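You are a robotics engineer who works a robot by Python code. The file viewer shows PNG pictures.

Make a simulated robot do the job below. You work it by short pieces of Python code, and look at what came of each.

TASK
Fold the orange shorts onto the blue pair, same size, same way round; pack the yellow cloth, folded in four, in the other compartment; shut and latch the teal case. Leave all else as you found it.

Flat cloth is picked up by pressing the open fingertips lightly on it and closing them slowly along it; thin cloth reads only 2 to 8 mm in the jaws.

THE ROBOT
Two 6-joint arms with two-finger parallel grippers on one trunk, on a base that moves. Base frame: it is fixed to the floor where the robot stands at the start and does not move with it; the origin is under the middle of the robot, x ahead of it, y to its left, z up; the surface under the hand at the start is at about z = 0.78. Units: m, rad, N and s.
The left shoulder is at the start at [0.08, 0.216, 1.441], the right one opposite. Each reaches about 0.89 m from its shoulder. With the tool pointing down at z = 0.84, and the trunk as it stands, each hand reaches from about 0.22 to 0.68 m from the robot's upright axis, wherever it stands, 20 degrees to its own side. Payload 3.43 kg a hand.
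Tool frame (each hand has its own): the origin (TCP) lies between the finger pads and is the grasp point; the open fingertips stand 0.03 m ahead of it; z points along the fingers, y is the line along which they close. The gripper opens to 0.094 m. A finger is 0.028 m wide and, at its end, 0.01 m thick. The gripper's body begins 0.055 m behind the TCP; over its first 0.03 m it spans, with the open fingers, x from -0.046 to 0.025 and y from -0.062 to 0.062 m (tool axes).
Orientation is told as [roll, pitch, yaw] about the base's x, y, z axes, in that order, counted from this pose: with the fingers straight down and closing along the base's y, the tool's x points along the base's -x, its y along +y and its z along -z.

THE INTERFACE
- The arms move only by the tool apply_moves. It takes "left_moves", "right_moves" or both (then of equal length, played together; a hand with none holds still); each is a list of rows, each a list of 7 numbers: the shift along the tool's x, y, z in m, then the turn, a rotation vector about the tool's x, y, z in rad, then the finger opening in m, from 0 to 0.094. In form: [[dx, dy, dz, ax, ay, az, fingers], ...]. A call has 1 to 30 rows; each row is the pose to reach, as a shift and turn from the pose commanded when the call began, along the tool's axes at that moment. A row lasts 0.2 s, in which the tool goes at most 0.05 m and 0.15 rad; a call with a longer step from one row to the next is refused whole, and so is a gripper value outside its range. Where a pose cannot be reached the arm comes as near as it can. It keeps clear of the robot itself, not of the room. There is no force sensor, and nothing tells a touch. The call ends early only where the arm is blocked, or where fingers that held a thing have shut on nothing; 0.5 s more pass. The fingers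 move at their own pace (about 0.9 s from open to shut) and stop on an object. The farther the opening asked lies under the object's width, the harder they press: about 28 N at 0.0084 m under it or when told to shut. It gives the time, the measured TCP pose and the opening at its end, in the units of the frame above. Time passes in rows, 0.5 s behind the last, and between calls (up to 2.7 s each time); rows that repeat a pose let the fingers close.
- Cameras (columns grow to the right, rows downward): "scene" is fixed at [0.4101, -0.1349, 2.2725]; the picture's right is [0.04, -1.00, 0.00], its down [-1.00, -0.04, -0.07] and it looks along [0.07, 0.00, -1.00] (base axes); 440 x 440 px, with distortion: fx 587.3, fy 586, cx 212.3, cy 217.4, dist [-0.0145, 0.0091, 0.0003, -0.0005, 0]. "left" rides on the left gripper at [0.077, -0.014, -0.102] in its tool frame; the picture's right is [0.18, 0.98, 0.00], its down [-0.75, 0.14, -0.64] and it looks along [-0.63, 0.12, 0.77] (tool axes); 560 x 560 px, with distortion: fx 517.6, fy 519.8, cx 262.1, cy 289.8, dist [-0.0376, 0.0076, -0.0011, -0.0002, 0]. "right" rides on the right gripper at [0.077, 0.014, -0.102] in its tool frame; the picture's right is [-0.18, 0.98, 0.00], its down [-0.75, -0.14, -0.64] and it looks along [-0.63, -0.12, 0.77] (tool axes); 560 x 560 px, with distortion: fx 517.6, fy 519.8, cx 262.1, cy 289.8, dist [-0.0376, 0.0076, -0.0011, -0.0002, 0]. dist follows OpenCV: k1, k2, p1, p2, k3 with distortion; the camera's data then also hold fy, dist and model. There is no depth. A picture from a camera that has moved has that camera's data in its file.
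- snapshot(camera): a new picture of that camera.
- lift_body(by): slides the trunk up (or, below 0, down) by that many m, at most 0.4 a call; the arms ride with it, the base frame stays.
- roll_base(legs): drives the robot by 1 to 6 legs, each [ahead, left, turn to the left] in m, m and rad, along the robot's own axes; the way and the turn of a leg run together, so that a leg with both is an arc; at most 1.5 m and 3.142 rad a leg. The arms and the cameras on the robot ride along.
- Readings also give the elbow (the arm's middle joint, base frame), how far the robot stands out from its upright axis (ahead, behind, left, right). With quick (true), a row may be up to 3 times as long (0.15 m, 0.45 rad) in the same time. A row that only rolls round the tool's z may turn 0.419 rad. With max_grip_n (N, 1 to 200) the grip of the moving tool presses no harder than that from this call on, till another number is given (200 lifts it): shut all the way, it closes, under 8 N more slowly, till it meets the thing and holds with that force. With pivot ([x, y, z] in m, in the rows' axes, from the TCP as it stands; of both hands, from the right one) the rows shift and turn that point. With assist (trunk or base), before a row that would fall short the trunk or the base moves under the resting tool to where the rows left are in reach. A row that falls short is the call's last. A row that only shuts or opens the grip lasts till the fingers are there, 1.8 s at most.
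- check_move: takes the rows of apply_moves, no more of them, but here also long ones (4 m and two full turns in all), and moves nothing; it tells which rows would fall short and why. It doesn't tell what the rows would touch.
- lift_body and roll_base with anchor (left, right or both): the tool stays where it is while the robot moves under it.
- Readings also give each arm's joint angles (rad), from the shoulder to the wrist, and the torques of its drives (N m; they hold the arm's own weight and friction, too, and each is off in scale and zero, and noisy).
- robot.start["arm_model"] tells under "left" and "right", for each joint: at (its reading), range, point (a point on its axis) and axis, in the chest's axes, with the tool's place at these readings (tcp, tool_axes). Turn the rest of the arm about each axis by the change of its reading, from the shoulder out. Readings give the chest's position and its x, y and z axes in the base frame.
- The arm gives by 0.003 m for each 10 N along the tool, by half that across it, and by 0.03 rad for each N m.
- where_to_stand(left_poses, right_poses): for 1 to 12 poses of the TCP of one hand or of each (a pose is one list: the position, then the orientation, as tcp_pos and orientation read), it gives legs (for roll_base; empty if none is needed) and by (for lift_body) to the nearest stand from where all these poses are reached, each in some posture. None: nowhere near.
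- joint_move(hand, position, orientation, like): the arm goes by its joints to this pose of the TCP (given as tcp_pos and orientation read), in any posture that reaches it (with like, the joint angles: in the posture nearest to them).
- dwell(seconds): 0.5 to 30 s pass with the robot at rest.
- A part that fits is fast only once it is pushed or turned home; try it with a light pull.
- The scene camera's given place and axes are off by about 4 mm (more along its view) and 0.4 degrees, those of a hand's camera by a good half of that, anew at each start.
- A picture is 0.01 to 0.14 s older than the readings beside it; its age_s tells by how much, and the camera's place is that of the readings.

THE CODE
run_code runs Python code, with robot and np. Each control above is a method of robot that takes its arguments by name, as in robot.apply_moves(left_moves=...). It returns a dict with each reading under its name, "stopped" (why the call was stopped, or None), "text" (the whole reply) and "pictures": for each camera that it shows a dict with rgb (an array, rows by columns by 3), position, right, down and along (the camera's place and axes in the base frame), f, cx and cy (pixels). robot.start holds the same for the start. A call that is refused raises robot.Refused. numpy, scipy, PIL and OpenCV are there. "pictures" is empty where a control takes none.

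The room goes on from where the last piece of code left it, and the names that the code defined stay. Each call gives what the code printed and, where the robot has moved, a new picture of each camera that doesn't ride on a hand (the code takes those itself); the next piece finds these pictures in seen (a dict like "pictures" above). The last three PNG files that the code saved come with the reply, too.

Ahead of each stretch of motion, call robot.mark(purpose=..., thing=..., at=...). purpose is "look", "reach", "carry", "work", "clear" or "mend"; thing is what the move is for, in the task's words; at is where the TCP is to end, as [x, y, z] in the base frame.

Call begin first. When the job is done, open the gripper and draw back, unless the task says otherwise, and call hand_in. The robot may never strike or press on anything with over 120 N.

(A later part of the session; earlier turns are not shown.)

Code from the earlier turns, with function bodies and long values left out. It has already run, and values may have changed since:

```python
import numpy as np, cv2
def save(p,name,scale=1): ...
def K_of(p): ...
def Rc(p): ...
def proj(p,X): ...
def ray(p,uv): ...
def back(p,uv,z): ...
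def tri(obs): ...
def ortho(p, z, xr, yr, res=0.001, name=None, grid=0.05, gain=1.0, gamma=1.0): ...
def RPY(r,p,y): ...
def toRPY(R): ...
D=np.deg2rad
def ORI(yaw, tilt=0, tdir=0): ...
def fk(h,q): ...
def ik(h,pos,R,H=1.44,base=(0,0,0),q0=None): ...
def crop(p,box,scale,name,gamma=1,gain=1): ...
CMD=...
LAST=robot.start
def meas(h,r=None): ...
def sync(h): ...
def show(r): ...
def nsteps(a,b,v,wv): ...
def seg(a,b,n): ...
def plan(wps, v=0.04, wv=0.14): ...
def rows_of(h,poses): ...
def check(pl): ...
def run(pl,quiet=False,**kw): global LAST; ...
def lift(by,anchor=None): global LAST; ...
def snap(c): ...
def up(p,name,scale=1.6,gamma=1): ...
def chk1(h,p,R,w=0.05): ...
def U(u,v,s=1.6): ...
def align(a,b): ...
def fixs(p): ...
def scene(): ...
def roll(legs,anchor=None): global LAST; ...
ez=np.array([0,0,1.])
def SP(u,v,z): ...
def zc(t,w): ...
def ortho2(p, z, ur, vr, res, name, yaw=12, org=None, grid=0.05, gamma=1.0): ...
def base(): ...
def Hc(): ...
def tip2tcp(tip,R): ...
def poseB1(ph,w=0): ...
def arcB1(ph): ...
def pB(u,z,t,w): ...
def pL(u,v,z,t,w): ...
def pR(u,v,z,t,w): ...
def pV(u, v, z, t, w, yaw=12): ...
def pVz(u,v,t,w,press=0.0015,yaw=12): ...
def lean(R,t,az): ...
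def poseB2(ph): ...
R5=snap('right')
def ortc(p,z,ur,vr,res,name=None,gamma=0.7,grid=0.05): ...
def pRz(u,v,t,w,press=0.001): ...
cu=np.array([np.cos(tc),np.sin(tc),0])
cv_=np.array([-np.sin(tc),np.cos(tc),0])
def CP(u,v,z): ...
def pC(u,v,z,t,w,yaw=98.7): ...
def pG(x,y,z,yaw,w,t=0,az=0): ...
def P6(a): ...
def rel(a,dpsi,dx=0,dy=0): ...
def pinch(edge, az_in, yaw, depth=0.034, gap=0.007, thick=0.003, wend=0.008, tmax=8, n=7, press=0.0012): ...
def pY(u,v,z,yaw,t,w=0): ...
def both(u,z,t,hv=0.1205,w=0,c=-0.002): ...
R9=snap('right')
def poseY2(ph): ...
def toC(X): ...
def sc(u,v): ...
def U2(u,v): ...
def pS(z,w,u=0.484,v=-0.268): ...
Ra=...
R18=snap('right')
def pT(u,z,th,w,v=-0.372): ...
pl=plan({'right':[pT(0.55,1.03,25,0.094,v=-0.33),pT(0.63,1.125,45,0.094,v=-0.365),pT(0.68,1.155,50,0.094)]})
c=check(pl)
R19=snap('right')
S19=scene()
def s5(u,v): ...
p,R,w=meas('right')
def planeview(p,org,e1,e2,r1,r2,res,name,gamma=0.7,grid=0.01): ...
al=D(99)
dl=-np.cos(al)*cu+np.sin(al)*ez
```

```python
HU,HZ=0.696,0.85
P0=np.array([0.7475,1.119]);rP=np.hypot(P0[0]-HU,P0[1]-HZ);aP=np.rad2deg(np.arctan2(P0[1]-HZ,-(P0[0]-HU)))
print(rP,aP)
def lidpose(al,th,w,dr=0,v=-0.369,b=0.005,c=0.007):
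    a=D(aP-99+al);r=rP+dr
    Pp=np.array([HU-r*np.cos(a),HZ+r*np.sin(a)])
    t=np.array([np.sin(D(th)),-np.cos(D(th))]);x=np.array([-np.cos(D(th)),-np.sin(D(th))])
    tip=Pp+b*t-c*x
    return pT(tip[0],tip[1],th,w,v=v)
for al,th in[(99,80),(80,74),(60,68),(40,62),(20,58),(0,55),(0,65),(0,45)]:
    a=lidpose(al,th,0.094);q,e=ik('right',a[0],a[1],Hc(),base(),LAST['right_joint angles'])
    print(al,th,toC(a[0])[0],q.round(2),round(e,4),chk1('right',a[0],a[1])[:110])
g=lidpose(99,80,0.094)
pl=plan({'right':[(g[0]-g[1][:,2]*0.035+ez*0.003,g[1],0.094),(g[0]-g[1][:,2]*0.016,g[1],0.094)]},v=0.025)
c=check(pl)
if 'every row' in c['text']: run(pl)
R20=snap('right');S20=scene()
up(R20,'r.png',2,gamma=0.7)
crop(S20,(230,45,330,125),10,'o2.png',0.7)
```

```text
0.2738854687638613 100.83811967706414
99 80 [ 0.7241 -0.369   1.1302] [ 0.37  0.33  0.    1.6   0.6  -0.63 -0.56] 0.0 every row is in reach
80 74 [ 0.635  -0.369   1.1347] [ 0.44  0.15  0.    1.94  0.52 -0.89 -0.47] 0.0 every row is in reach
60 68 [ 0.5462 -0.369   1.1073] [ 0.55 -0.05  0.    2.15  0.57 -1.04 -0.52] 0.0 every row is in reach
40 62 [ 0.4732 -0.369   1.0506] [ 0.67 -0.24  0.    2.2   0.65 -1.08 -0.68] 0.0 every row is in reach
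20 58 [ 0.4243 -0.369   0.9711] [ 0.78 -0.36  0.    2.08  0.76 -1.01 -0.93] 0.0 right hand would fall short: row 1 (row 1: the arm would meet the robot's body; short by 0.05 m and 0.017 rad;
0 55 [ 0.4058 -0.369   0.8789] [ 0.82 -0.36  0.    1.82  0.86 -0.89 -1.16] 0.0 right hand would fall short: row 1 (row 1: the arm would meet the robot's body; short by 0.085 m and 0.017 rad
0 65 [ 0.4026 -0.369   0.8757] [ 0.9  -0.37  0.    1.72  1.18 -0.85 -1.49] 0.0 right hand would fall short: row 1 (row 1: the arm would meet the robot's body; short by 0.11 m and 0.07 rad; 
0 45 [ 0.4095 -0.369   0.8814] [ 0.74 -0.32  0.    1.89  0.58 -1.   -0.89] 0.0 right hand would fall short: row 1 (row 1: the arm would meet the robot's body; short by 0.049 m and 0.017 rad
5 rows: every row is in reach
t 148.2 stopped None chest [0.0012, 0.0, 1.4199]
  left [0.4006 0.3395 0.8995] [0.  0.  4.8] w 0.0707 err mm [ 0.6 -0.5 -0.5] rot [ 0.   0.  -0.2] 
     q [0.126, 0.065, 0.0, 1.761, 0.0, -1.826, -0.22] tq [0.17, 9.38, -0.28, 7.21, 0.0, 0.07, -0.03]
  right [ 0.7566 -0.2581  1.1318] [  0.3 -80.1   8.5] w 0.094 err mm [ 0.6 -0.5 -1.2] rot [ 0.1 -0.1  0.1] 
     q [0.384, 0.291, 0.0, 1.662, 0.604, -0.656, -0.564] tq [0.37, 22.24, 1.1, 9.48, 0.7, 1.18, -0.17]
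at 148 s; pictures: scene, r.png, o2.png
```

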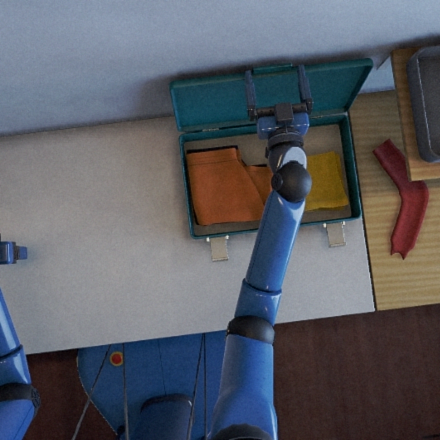

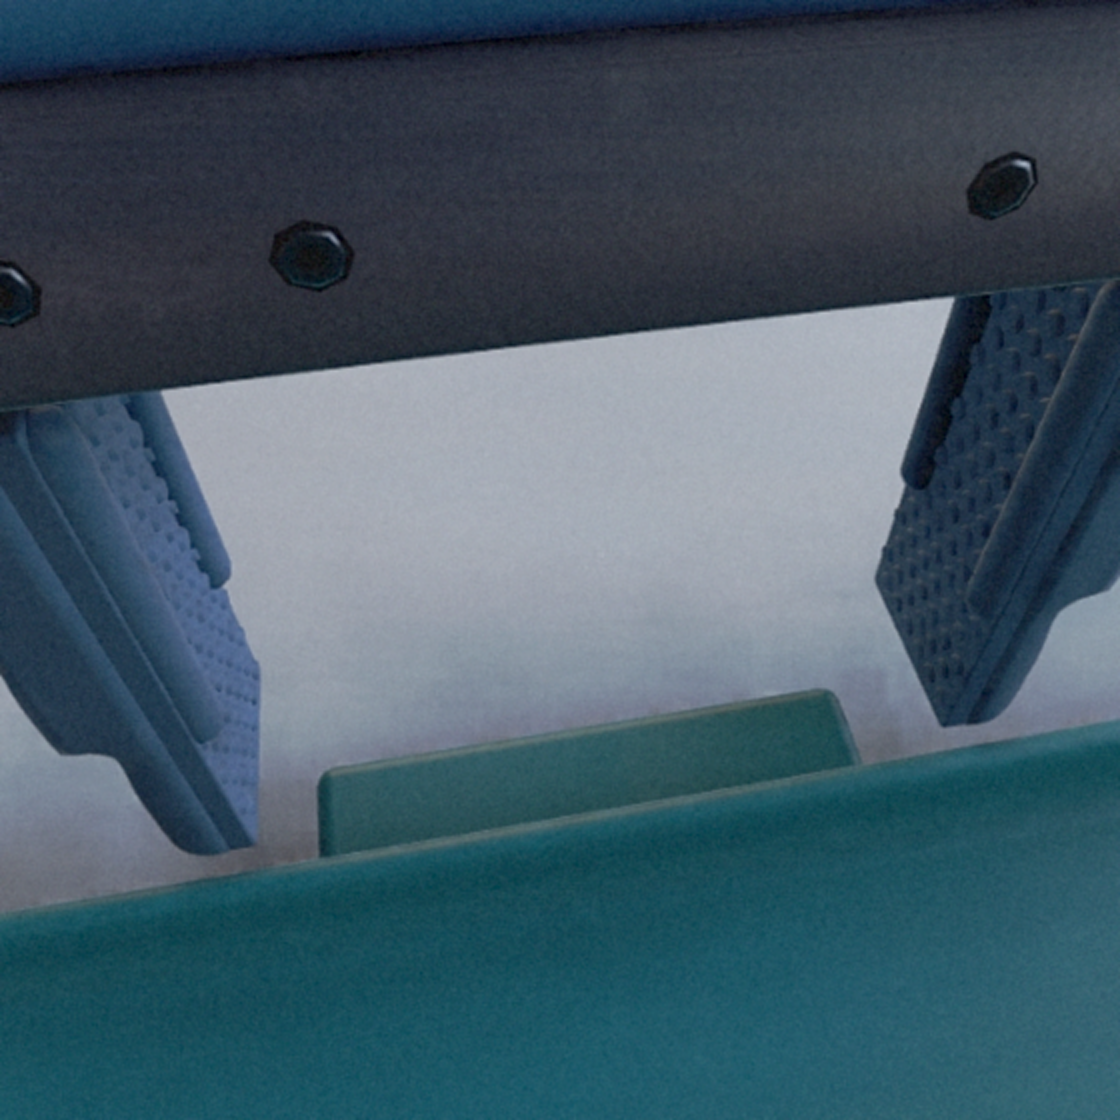

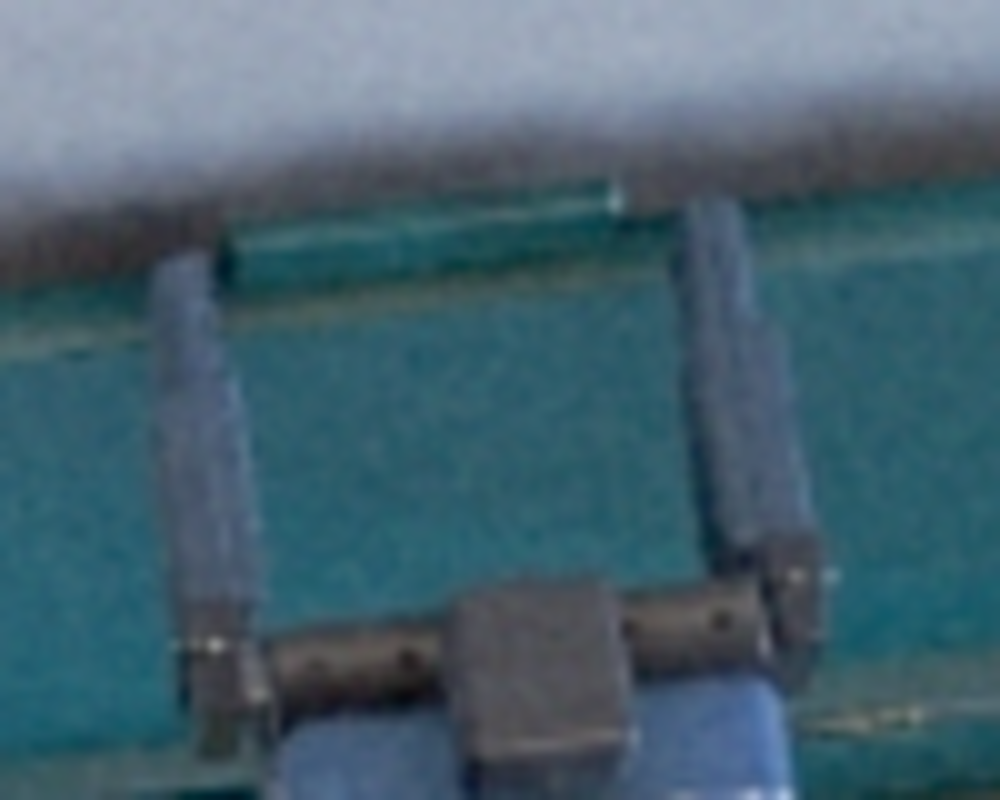

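```python
for nm,a,b in[('tabL top',(368,830),(320,770)),('tabR top',(735,770),(830,690))]:
    X,e=tri([(R19,U2(*a)),(R20,U2(*b))]);print(nm,toC(X)[0].round(4),np.round(e,4))
robot.mark(purpose='reach',thing='teal case',at=list(g[0]))
roll([[0,0,D(-19)]],anchor='right')
for al,th in[(99,80),(80,76),(60,72),(40,68),(20,64),(0,60),(0,65)]:
    a=lidpose(al,th,0.094);q,e=ik('right',a[0],a[1],Hc(),base(),LAST['right_joint angles'])
    print(al,th,toC(a[0])[0],q.round(2),round(e,4),chk1('right',a[0],a[1])[:110])
R21=snap('right');S21=scene()
up(R21,'r.png',2,gamma=0.7)
crop(S21,(230,45,330,125),10,'o2.png',0.7)
```

```text
tabL top [ 0.7442 -0.3293  1.1265] [0.0003 0.0003]
tabR top [ 0.7443 -0.4071  1.1259] [0.0001 0.0001]
[-0.0034, 0.0006, -0.155]
t 151.4 stopped None chest [0.0003, -0.0002, 1.4199]
  left [0.4895 0.189  0.8998] [  0.    0.  -14.4] w 0.0707 err mm [0. 0. 0.] rot [0. 0. 0.] 
     q [0.126, 0.065, 0.0, 1.761, 0.0, -1.826, -0.22] tq [0.33, 9.24, -0.28, 7.44, 0.06, 0.16, -0.05]
  right [ 0.7554 -0.261   1.1324] [ -0.4 -80.1   8.6] w 0.094 err mm [-0.6 -3.4 -0.6] rot [-0.1 -0.1 -0.5] 
     q [-0.031, 0.475, 0.0, 1.379, 0.545, -0.527, -0.531] tq [-0.23, 25.66, 1.42, 9.46, 0.56, 1.33, -0.18]
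99 80 [ 0.7241 -0.369   1.1302] [-0.04  0.52  0.    1.29  0.57 -0.5  -0.56] 0.0 every row is in reach
80 76 [ 0.6346 -0.369   1.134 ] [ 0.01  0.3   0.    1.7   0.46 -0.74 -0.43] 0.0 every row is in reach
60 72 [ 0.5451 -0.369   1.1058] [ 0.08  0.08  0.    1.95  0.5  -0.86 -0.46] 0.0 every row is in reach
40 68 [ 0.4714 -0.369   1.0485] [ 0.17 -0.12  0.    2.03  0.6  -0.86 -0.61] 0.0 every row is in reach
20 64 [ 0.4224 -0.369   0.9691] [ 0.24 -0.25  0.    1.93  0.73 -0.78 -0.83] 0.0 every row is in reach
0 60 [ 0.4041 -0.369   0.8773] [ 0.26 -0.25  0.    1.68  0.87 -0.66 -1.06] 0.0 every row is in reach
0 65 [ 0.4026 -0.369   0.8757] [ 0.29 -0.26  0.    1.63  1.08 -0.61 -1.27] 0.0 every row is in reach
at 151 s; pictures: scene, r.png, o2.png
```

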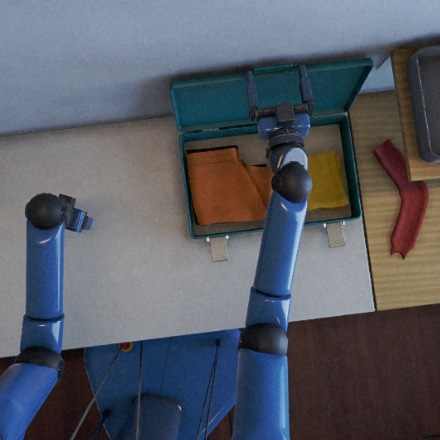

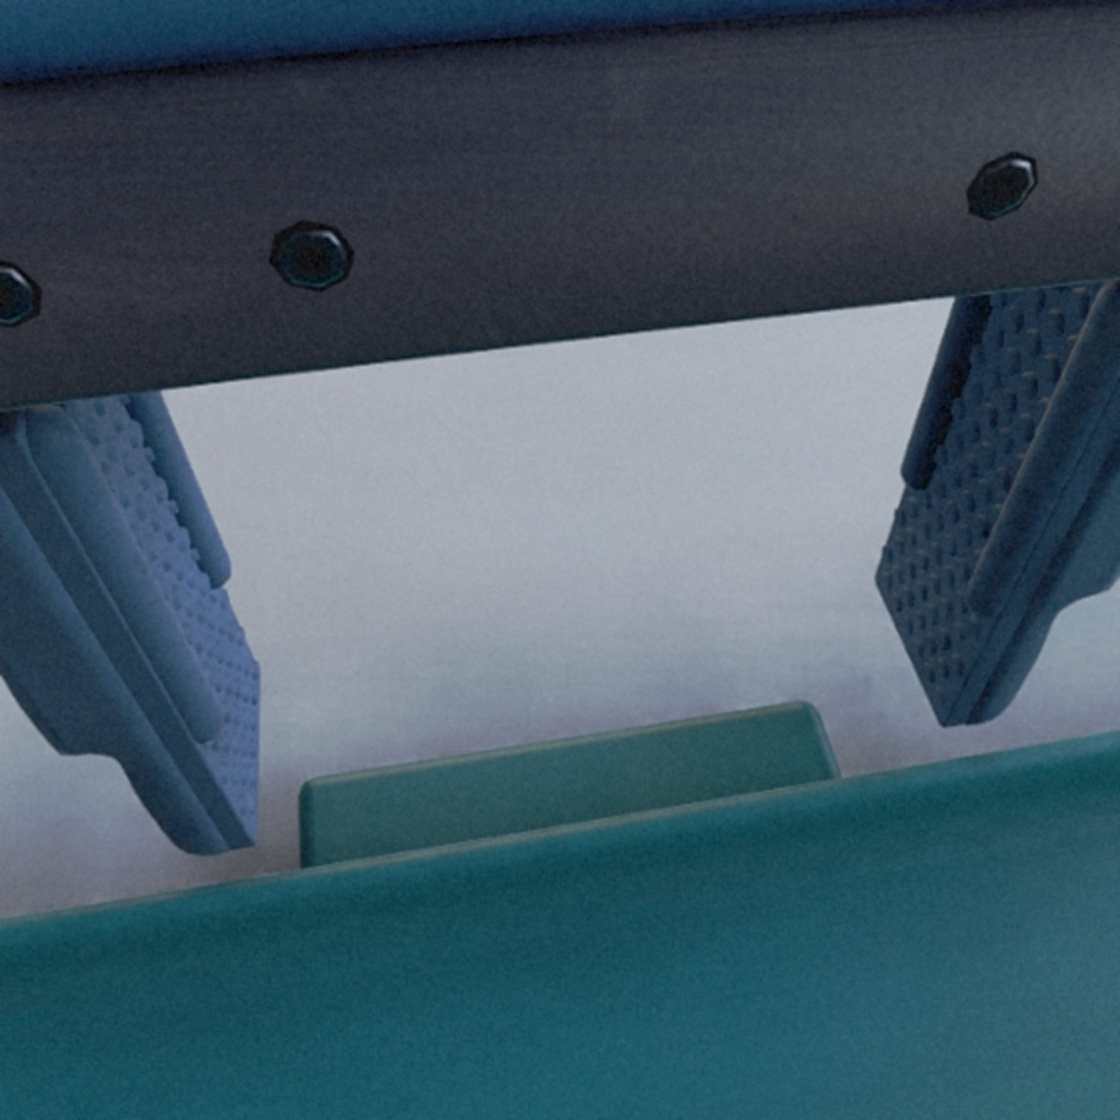

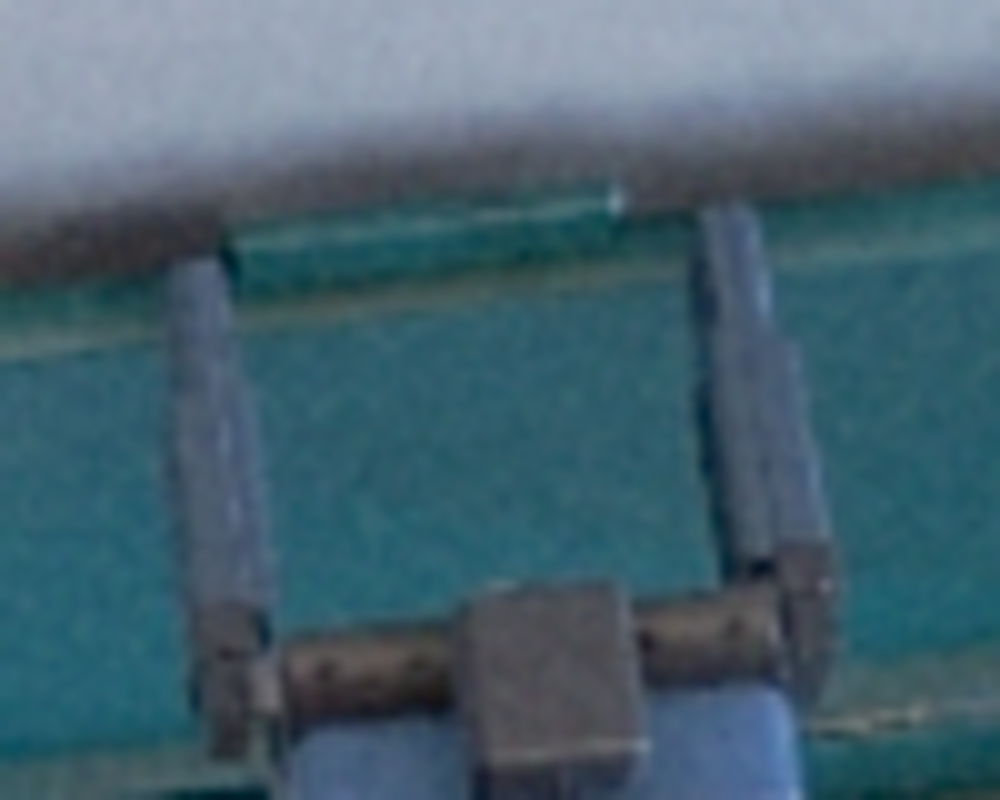

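```python
sync('right')
P0=np.array([0.7462,1.119]);rP=np.hypot(P0[0]-HU,P0[1]-HZ);aP=np.rad2deg(np.arctan2(P0[1]-HZ,-(P0[0]-HU)))
g=lidpose(99,80,0.094,v=-0.368)
pl=plan({'right':[(g[0]-g[1][:,2]*0.013,g[1],0.094),(g[0],g[1],0.094,2)]},v=0.01)
run(pl)
R22=snap('right');S22=scene()
up(R22,'r.png',2,gamma=0.7)
crop(S22,(230,45,330,125),10,'o2.png',0.7)
```

```text
t 152.6 stopped None chest [0.0002, -0.0001, 1.4199]
  left [0.4894 0.1892 0.8999] [  0.    0.  -14.4] w 0.0707 err mm [-0.1  0.2  0.1] rot [0. 0. 0.] 
     q [0.126, 0.065, 0.0, 1.761, 0.0, -1.826, -0.22] tq [0.25, 9.45, -0.27, 7.4, 0.0, 0.14, -0.05]
  right [ 0.7698 -0.2546  1.1303] [ -0.4 -80.1   9.1] w 0.094 err mm [-0.3 -0.2  0.1] rot [-0.1 -0.1  0. ] 
     q [-0.042, 0.517, 0.0, 1.304, 0.571, -0.497, -0.562] tq [-0.09, 26.03, 1.18, 10.15, 0.67, 1.18, -0.13]
at 153 s; pictures: scene, r.png, o2.png
```

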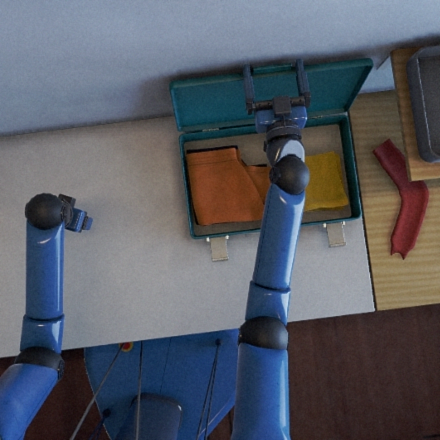

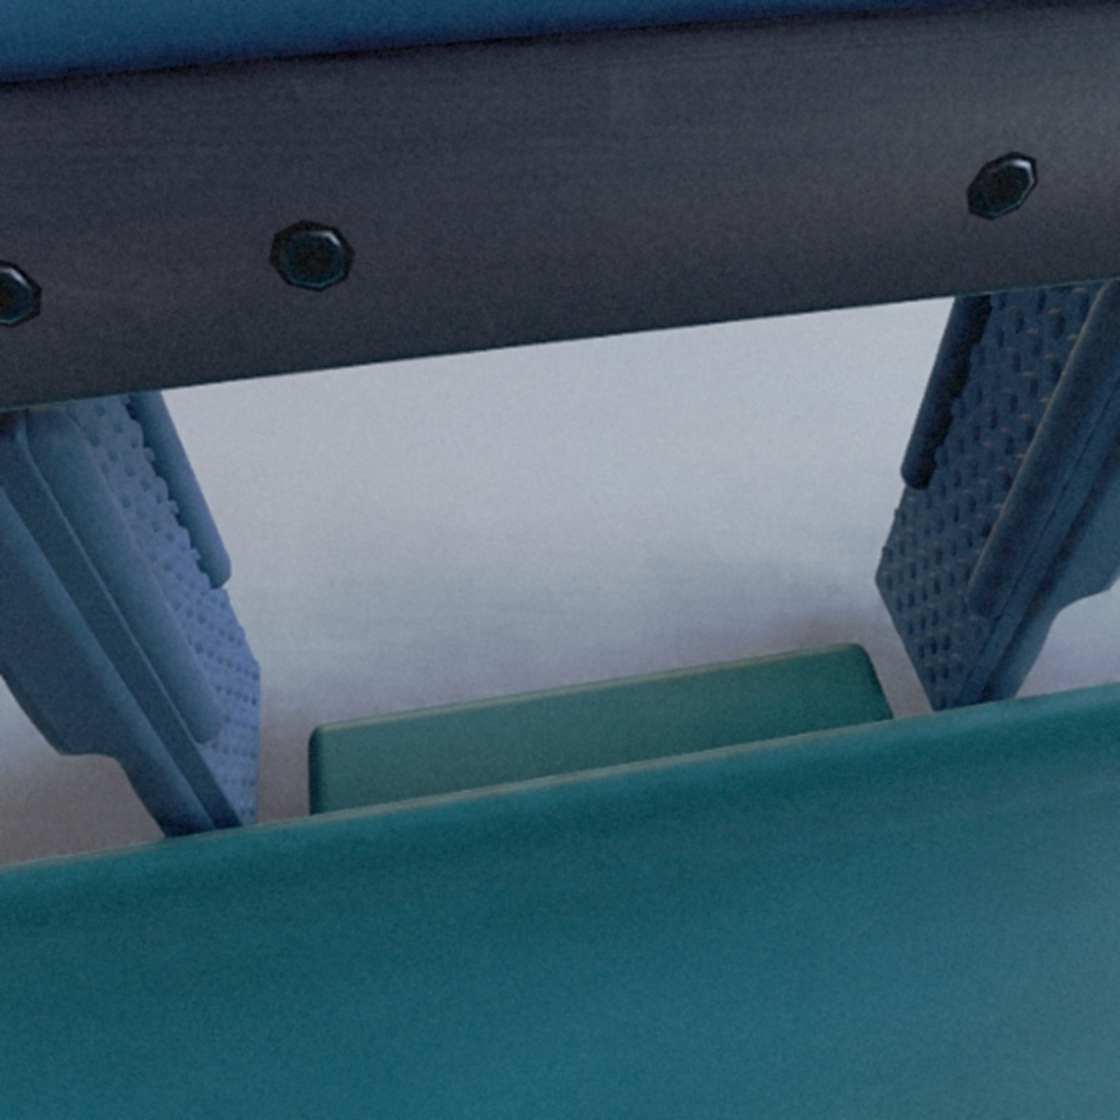

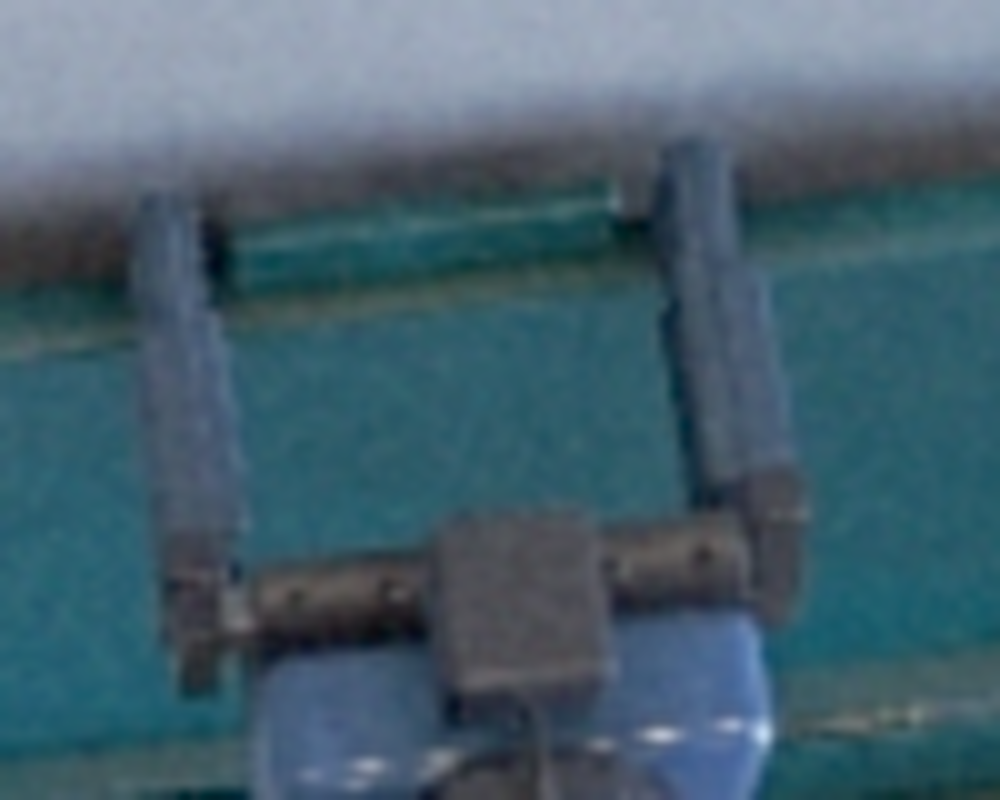

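```python
robot.mark(purpose='work',thing='teal case',at=list(lidpose(0,62,0,v=-0.368)[0]))
run(plan({'right':[(None,None,0.0)]}),max_grip_n=12)
def thA(al): return np.interp(al,[0,99],[62,80])
if 0.07<LAST['right_gripper_width']<0.085:
    pl=plan({'right':[lidpose(al,thA(al),0,v=-0.368) for al in(97,94,90,85,80,75,70,65,60,55,50)]})
    c=check(pl)
    if 'every row' in c['text']: run(pl)
R23=snap('right');S23=scene()
up(R23,'r.png',2,gamma=0.7)
crop(S23,(160,40,400,280),4.5,'o2.png',0.7)
```

```text
t 154.0 stopped None chest [0.0001, 0.0, 1.42]
  left [0.4893 0.1893 0.8999] [  0.    0.  -14.4] w 0.0707 err mm [-0.2  0.3  0.1] rot [0. 0. 0.] 
     q [0.126, 0.065, 0.0, 1.761, 0.0, -1.826, -0.22] tq [0.16, 9.37, -0.26, 7.25, 0.0, 0.14, -0.05]
  right [ 0.7699 -0.2544  1.1309] [ -0.4 -80.    9.1] w 0.08 err mm [-0.2  0.   0.7] rot [-0.1  0.   0. ] 
     q [-0.042, 0.517, 0.0, 1.306, 0.571, -0.501, -0.56] tq [-0.27, 26.28, 1.2, 9.18, 0.67, 1.08, -0.22]
11 rows: every row is in reach
t 156.7 stopped None chest [0.0002, -0.0009, 1.42]
  left [0.4894 0.1887 0.9   ] [  0.    0.  -14.4] w 0.0707 err mm [-0.1 -0.3  0.2] rot [0. 0. 0.] 
     q [0.126, 0.065, 0.0, 1.761, 0.0, -1.826, -0.22] tq [0.06, 9.12, -0.27, 7.35, -0.02, 0.2, -0.04]
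  right [ 0.5534 -0.2891  1.0795] [  0.5 -71.3   8.4] w 0.08 err mm [-1.  -1.7  0.4] rot [ 0.2 -0.2  0.2] 
     q [0.131, -0.04, 0.0, 2.009, 0.576, -0.843, -0.555] tq [-2.27, 12.15, 1.06, 9.46, 1.17, 0.6, 0.08]
at 157 s; pictures: scene, r.png, o2.png
```

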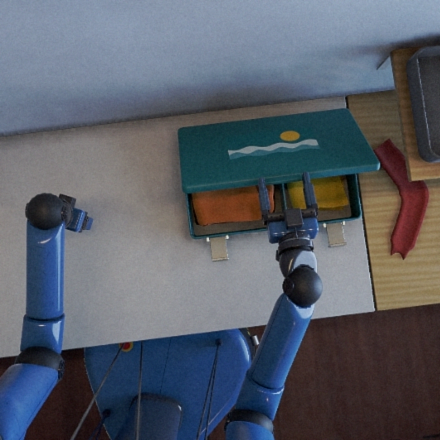

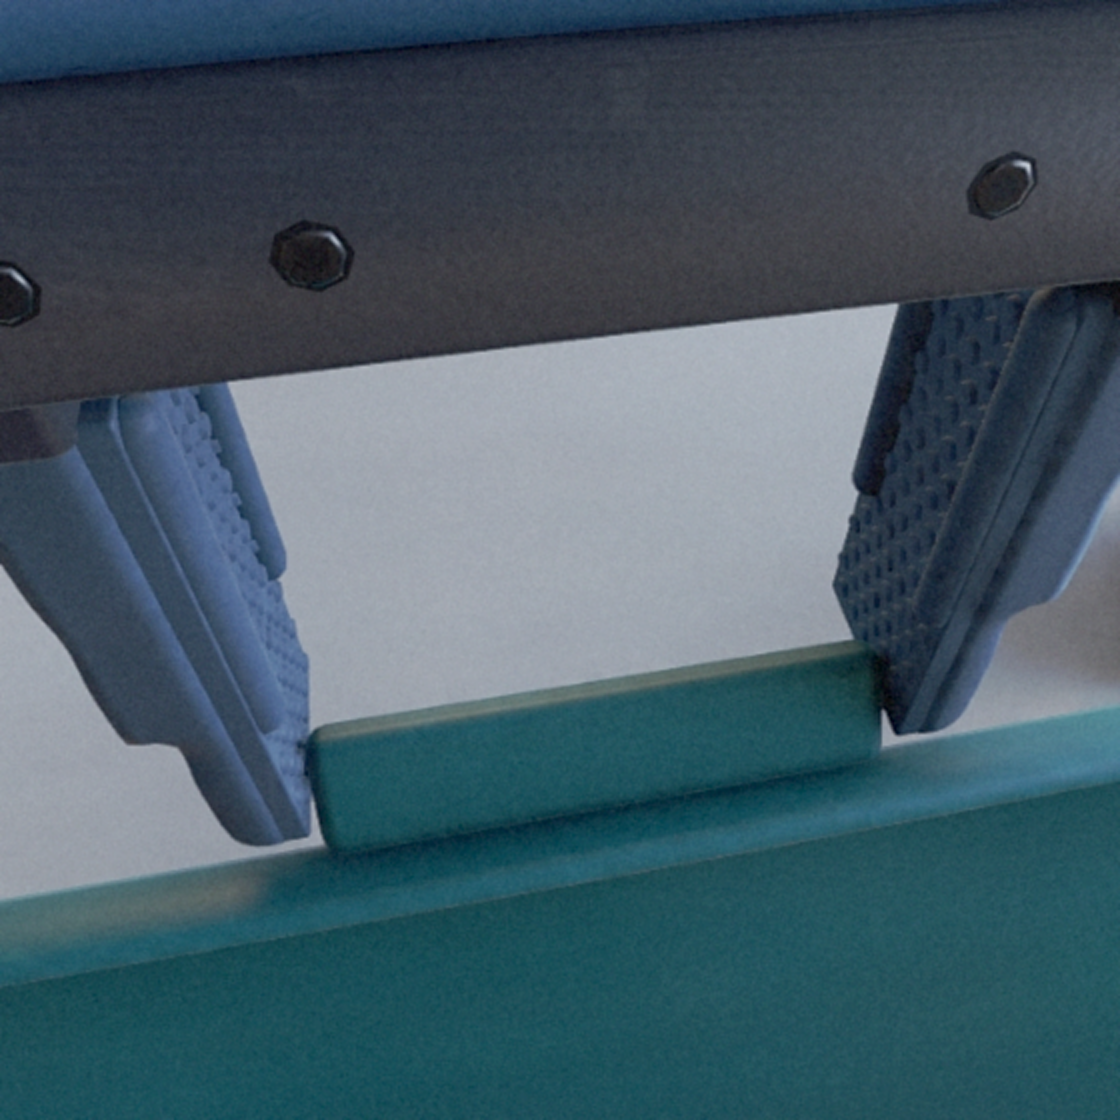

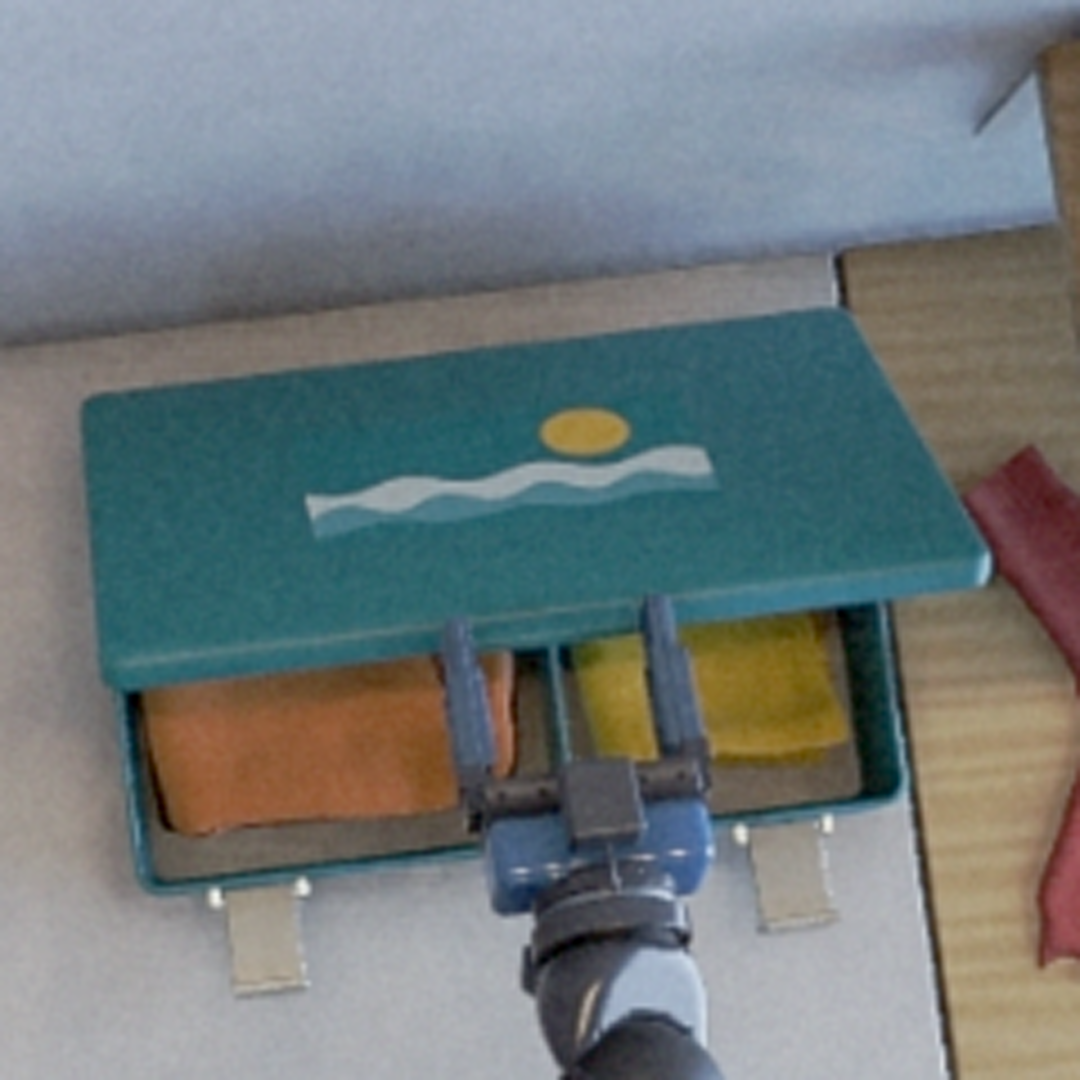

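```python
pl=plan({'right':[lidpose(al,thA(al),0,v=np.interp(al,[0,50],[-0.371,-0.370])) for al in(45,40,35,30,25,20,15,11,7,4,2,0.5)]})
c=check(pl)
if 'every row' in c['text']: run(pl)
R24=snap('right');S24=scene()
up(R24,'r.png',2,gamma=0.7)
crop(S24,(160,90,400,280),5,'o2.png',0.7)
```

```text
12 rows: every row is in reach
t 159.3 stopped None chest [-0.0001, 0.0005, 1.42]
  left [0.4892 0.1897 0.8999] [  0.   -0.1 -14.3] w 0.0707 err mm [-0.3  0.7  0.1] rot [-0.  -0.1  0.1] 
     q [0.126, 0.065, 0.0, 1.761, 0.0, -1.826, -0.22] tq [0.35, 9.48, -0.3, 7.23, 0.02, 0.18, -0.04]
  right [ 0.4546 -0.3048  0.8792] [ -0.4 -62.1   9. ] w 0.08 err mm [-0.6  0.9  1.4] rot [-0.2 -0.  -0.1] 
     q [0.279, -0.253, 0.0, 1.67, 0.948, -0.644, -1.143] tq [1.35, 8.29, 0.85, 8.91, 0.71, 0.93, -0.22]
at 159 s; pictures: scene, r.png, o2.png
```

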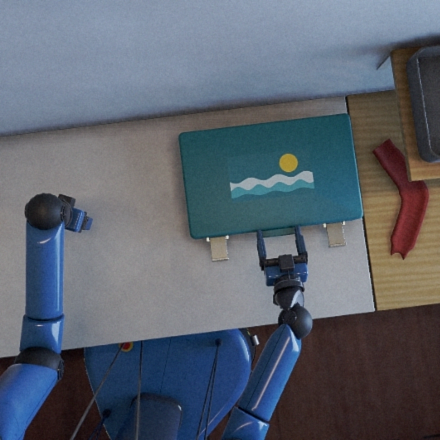

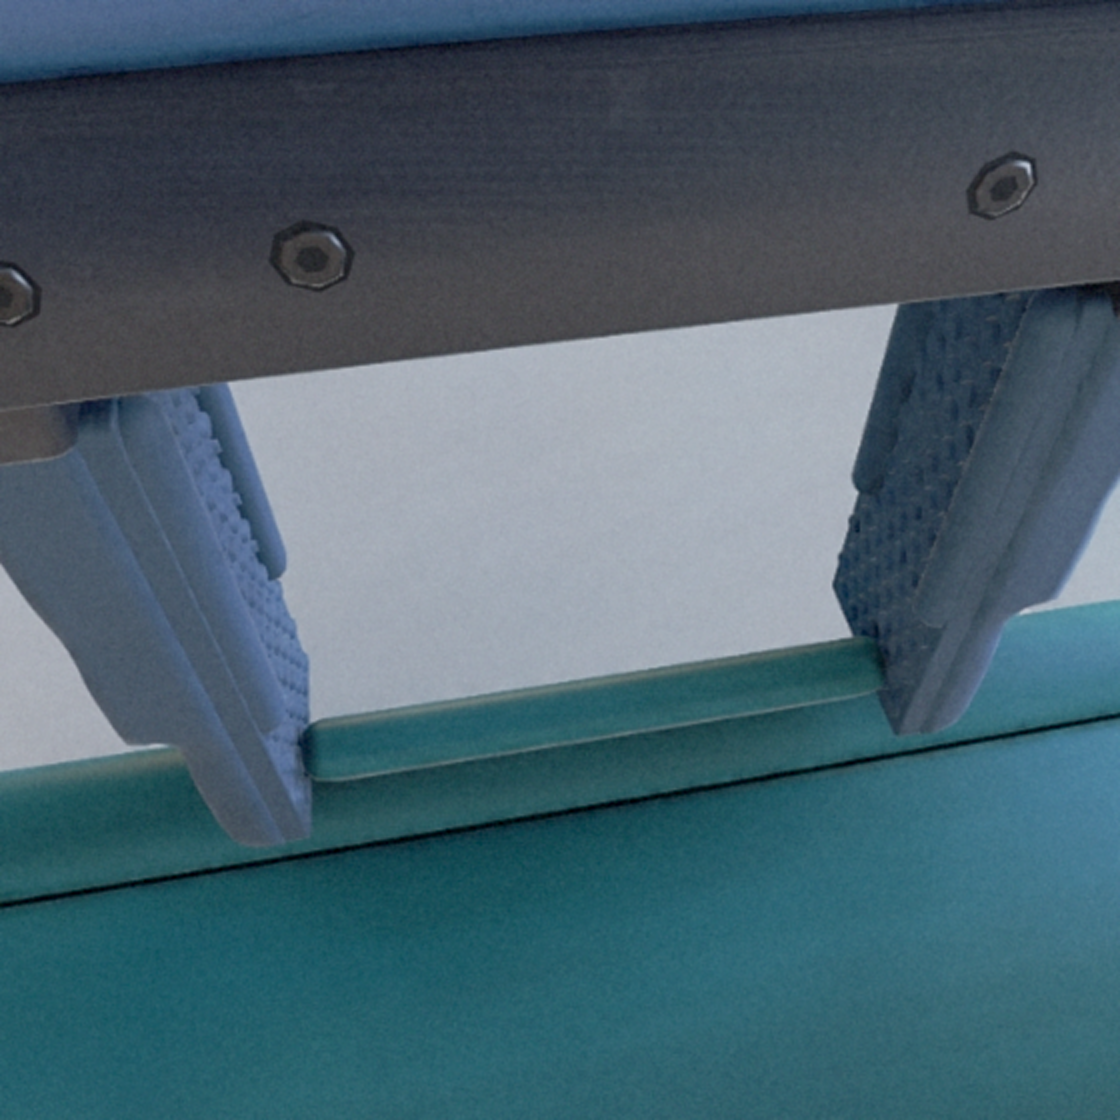

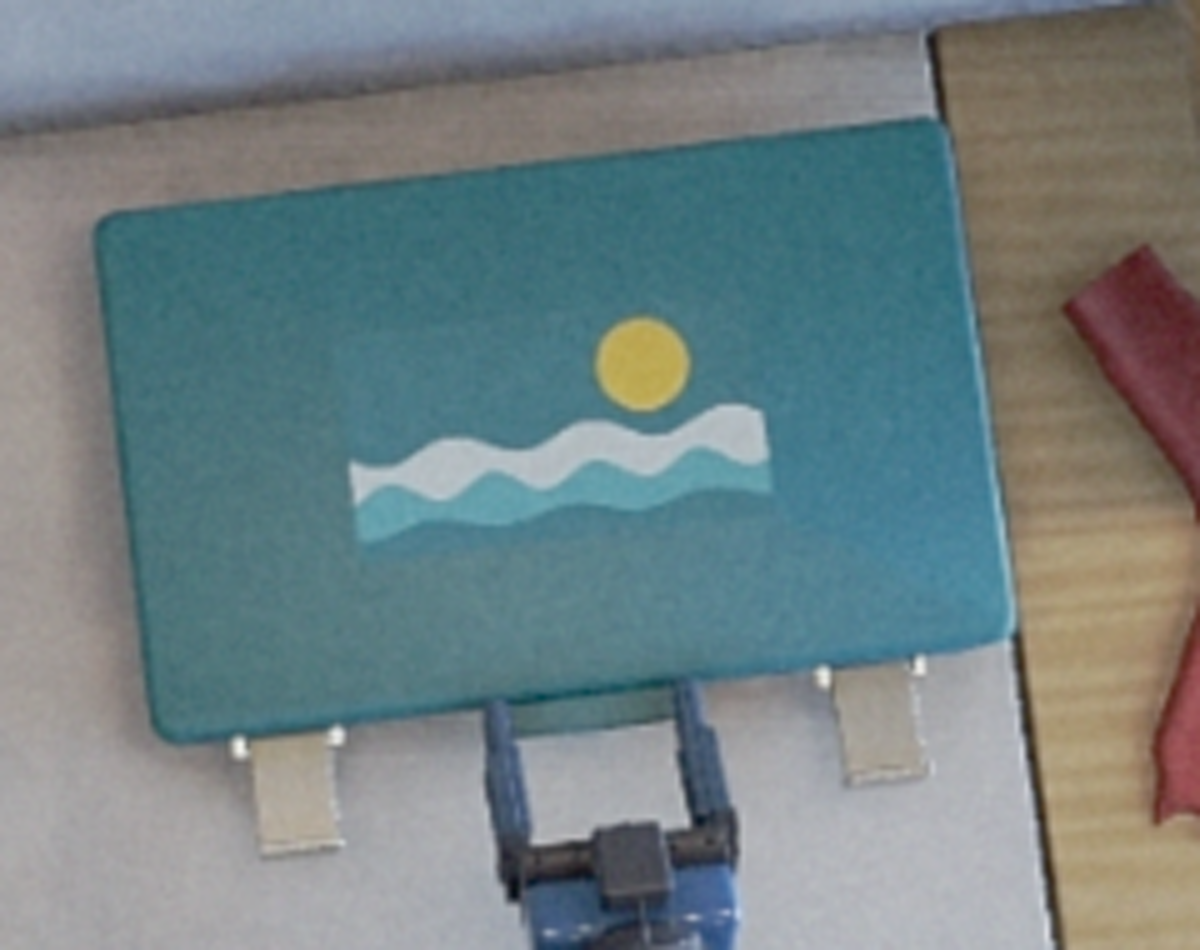

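```python
def U3(u,v): return U(u,v,3.0)
def r5(u,v): return U3(u+1100,v+900)
def r9(u,v): return U3(u-580+1100,v+1080)
def s20(u,v): return (200+(u+0.5)/20-0.5,228+(v+0.5)/20-0.5)
def onu(p,uv,u):
    d=ray(p,[uv])[0];t=(u-p['position']@cu)/(d@cu);return toC(p['position']+t*d)[0]
def onv(p,uv,v):
    d=ray(p,[uv])[0];t=(v-p['position']@cv_)/(d@cv_);return toC(p['position']+t*d)[0]
for nm,a,b in[('hook top outer right',(253,455),(841,475)),('hook top inner right',(282,452),(875,472)),('plate end top right',(213,494),(799,511)),('plate end bottom right',(195,515),(781,525)),('lip bottom right',(165,542),(752,545)),('lip bottom left',(80,252),(663,228)),('block top outer left',(447,123),(1044,86)),('block top wall left',(510,118),(1110,82)),('plate hinge left',(516,178),(1113,144))]:
    X,e=tri([(R5,r5(*a)),(R9,r9(*b))]);print(nm,toC(X)[0].round(4),np.round(e,4))
print('seam',onu(R24,U2(600,805),0.432),'top',onu(R24,U2(60,763),0.434),onu(R24,U2(1080,606),0.434))
ortc(S24,0.82,(0.35,0.47),(-0.58,-0.16),0.0003,'o1.png',grid=0.01)
```

```text
hook top outer right [ 0.3764 -0.2446  0.8419] [0.0001 0.0001]
hook top inner right [ 0.3797 -0.2448  0.842 ] [0.0003 0.0003]
plate end top right [ 0.3729 -0.246   0.8352] [0.0001 0.0001]
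plate end bottom right [ 0.3729 -0.2454  0.8266] [0.0001 0.0001]
lip bottom right [ 0.3716 -0.245   0.8166] [0.0003 0.0003]
lip bottom left [ 0.3691 -0.2095  0.8232] [0.0002 0.0002]
block top outer left [ 0.424  -0.1978  0.8245] [0.0001 0.0001]
block top wall left [ 0.4319 -0.1994  0.8265] [0.0001 0.0001]
plate hinge left [ 0.432  -0.2055  0.8207] [0.0001 0.0001]
seam [ 0.432  -0.3696  0.8517] top [ 0.434  -0.2936  0.8697] [ 0.434  -0.4516  0.8695]
at 159 s; pictures: o1.png
```

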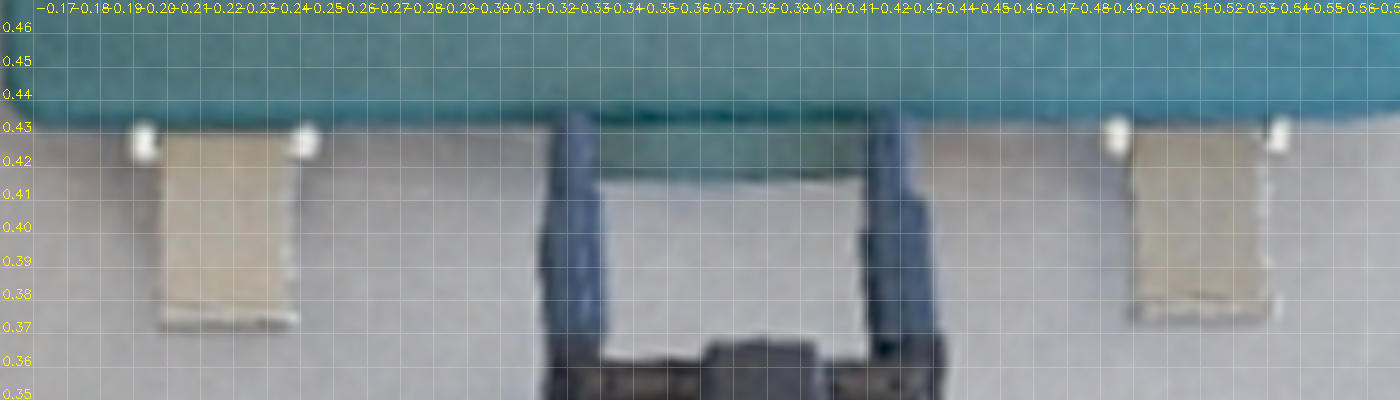

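```python
g=CMD['right'];b0=g[0]-g[1][:,2]*0.03
VR,VL=-0.5105,-0.227
robot.mark(purpose='clear',thing='teal case',at=list(b0))
run(plan({'right':[(None,None,0.094),(b0,None,0.094)]},v=0.02),quiet=True)
pl=plan({'right':[pC(0.345,-0.43,0.875,54,0.04,yaw=50),pC(0.34,VR,0.825,50,0.0)]},v=0.04,wv=0.14)
c=check(pl)
if 'every row' in c['text']:
    robot.mark(purpose='reach',thing='teal case latch',at=list(pC(0.379,VR,0.79,50,0)[0]))
    run(pl)
R25=snap('right');S25=scene()
up(R25,'r.png',2,gamma=0.7)
crop(S25,(160,90,400,320),4.5,'o2.png',0.7)
```

```text
13 rows: right hand would fall short: row 5, 6, 7 (row 5: the arm would meet the robot's body; short by 0.015 m and 0.14 rad; another posture of the arm reaches the last pose; with assist the robot looks for a place from which the rows are in reach)
at 161 s; pictures: scene, r.png, o2.png
```

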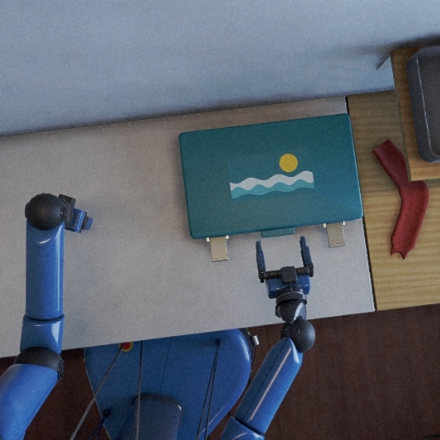

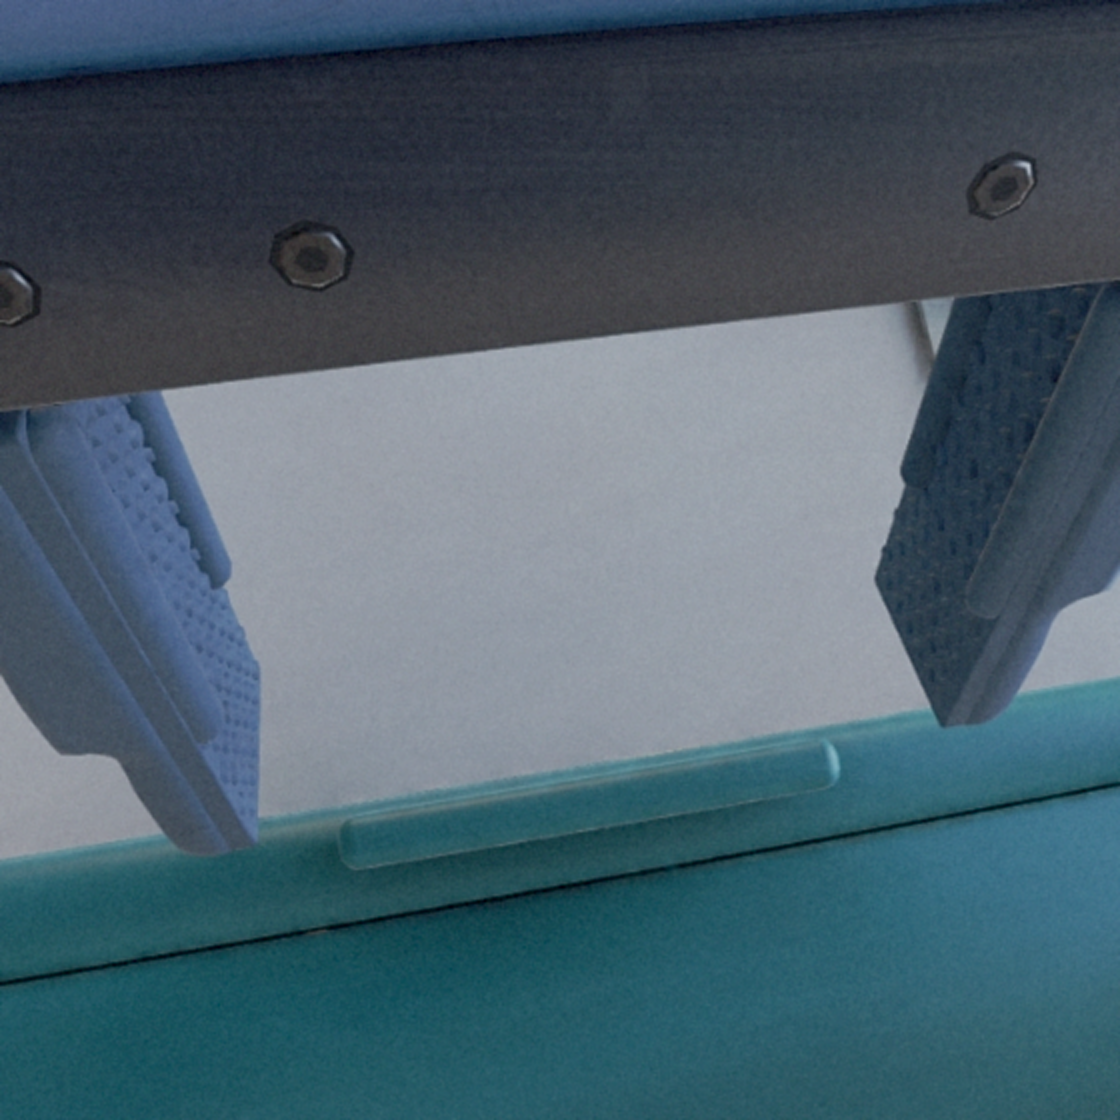

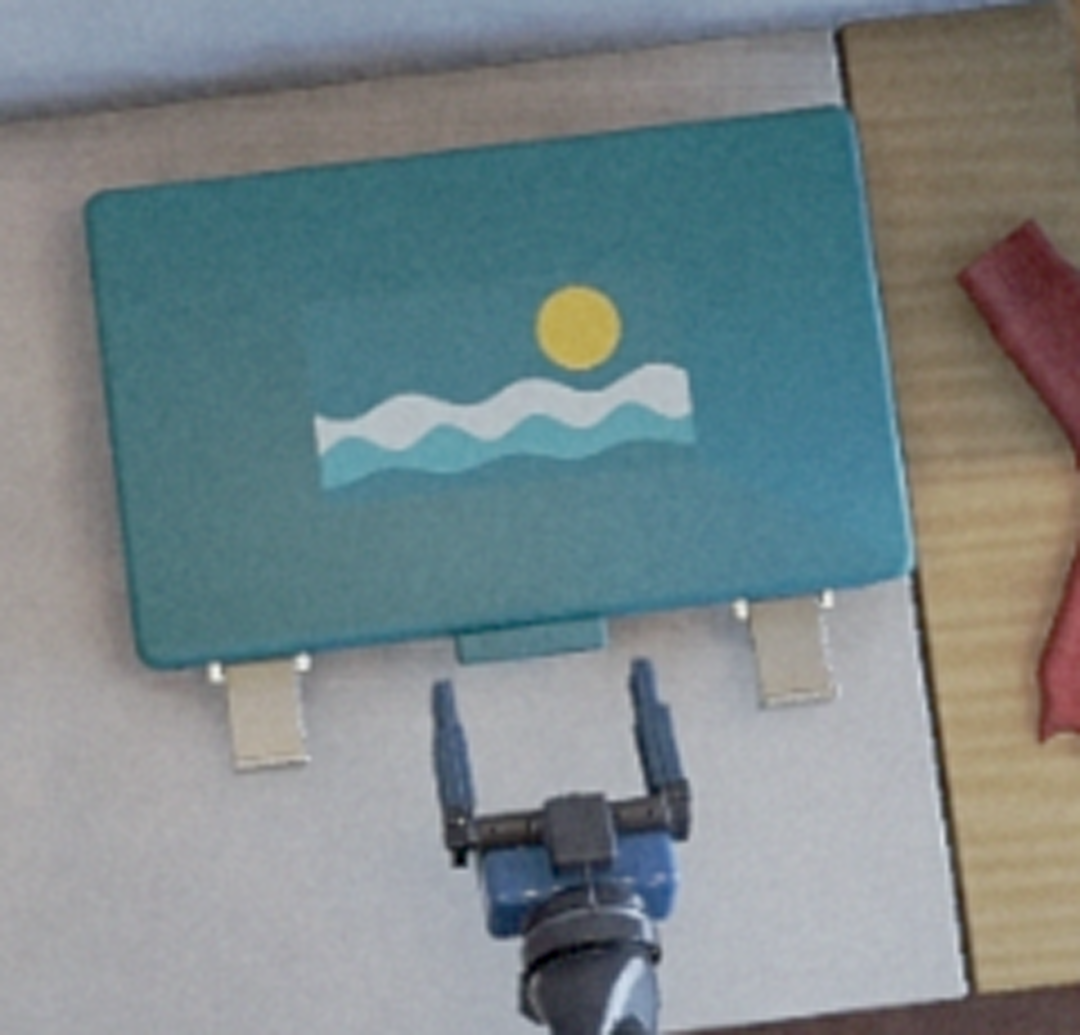

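```python
for v in(VR,VL):
  for th in(48,42):
    for (u,z) in[(0.35,0.80),(0.38,0.79),(0.39,0.835),(0.42,0.855)]:
        a=pC(u,v,z,th,0,yaw=-81.3);q,e=ik('right',a[0],a[1],Hc(),base(),LAST['right_joint angles'])
        print(v,th,u,z,q.round(2),round(e,4),chk1('right',a[0],a[1])[:100])
pl=plan({'right':[pC(0.375,-0.44,0.885,52,0.04,yaw=-30),pC(0.345,VR,0.835,46,0.0,yaw=-81.3)]},v=0.04,wv=0.14)
c=check(pl)
```

```text
-0.5105 48 0.35 0.8 [ 0.73 -0.04  0.    1.41  0.83 -1.05  0.22] 0.0 every row is in reach
-0.5105 48 0.38 0.79 [ 0.66  0.01  0.    1.32  0.84 -0.97  0.24] 0.0 every row is in reach
-0.5105 48 0.39 0.835 [ 0.63 -0.01  0.    1.49  0.76 -1.05  0.39] 0.0 every row is in reach
-0.5105 48 0.42 0.855 [ 0.57  0.04  0.    1.5   0.72 -1.05  0.49] 0.0 every row is in reach
-0.5105 42 0.35 0.8 [ 0.69 -0.03  0.    1.46  0.69 -1.09  0.35] 0.0 every row is in reach
-0.5105 42 0.38 0.79 [ 0.62  0.03  0.    1.36  0.68 -1.01  0.39] 0.0 every row is in reach
-0.5105 42 0.39 0.835 [ 0.59  0.01  0.    1.52  0.62 -1.11  0.51] 0.0 every row is in reach
-0.5105 42 0.42 0.855 [ 0.53  0.06  0.    1.53  0.58 -1.12  0.6 ] 0.0 every row is in reach
-0.227 48 0.35 0.8 [-0.32 -0.47  0.    1.76 -0.03 -0.46  1.61] 0.0 every row is in reach
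-0.227 48 0.38 0.79 [-0.32 -0.38  0.    1.67 -0.02 -0.46  1.6 ] 0.0 every row is in reach
-0.227 48 0.39 0.835 [-0.32 -0.39  0.    1.83 -0.02 -0.6   1.59] 0.0 every row is in reach
-0.227 48 0.42 0.855 [-0.32 -0.33  0.    1.85 -0.01 -0.68  1.59] 0.0 every row is in reach
-0.227 42 0.35 0.8 [-0.32 -0.44  0.    1.8  -0.02 -0.63  1.6 ] 0.0 every row is in reach
-0.227 42 0.38 0.79 [-0.32 -0.35  0.    1.71 -0.01 -0.63  1.59] 0.0 every row is in reach
-0.227 42 0.39 0.835 [-0.32 -0.36  0.    1.86 -0.01 -0.77  1.59] 0.0 every row is in reach
-0.227 42 0.42 0.855 [-0.32 -0.28  0.    1.87 -0.01 -0.85  1.59] 0.0 every row is in reach
12 rows: every row is in reach
at 161 s; pictures: scene
```

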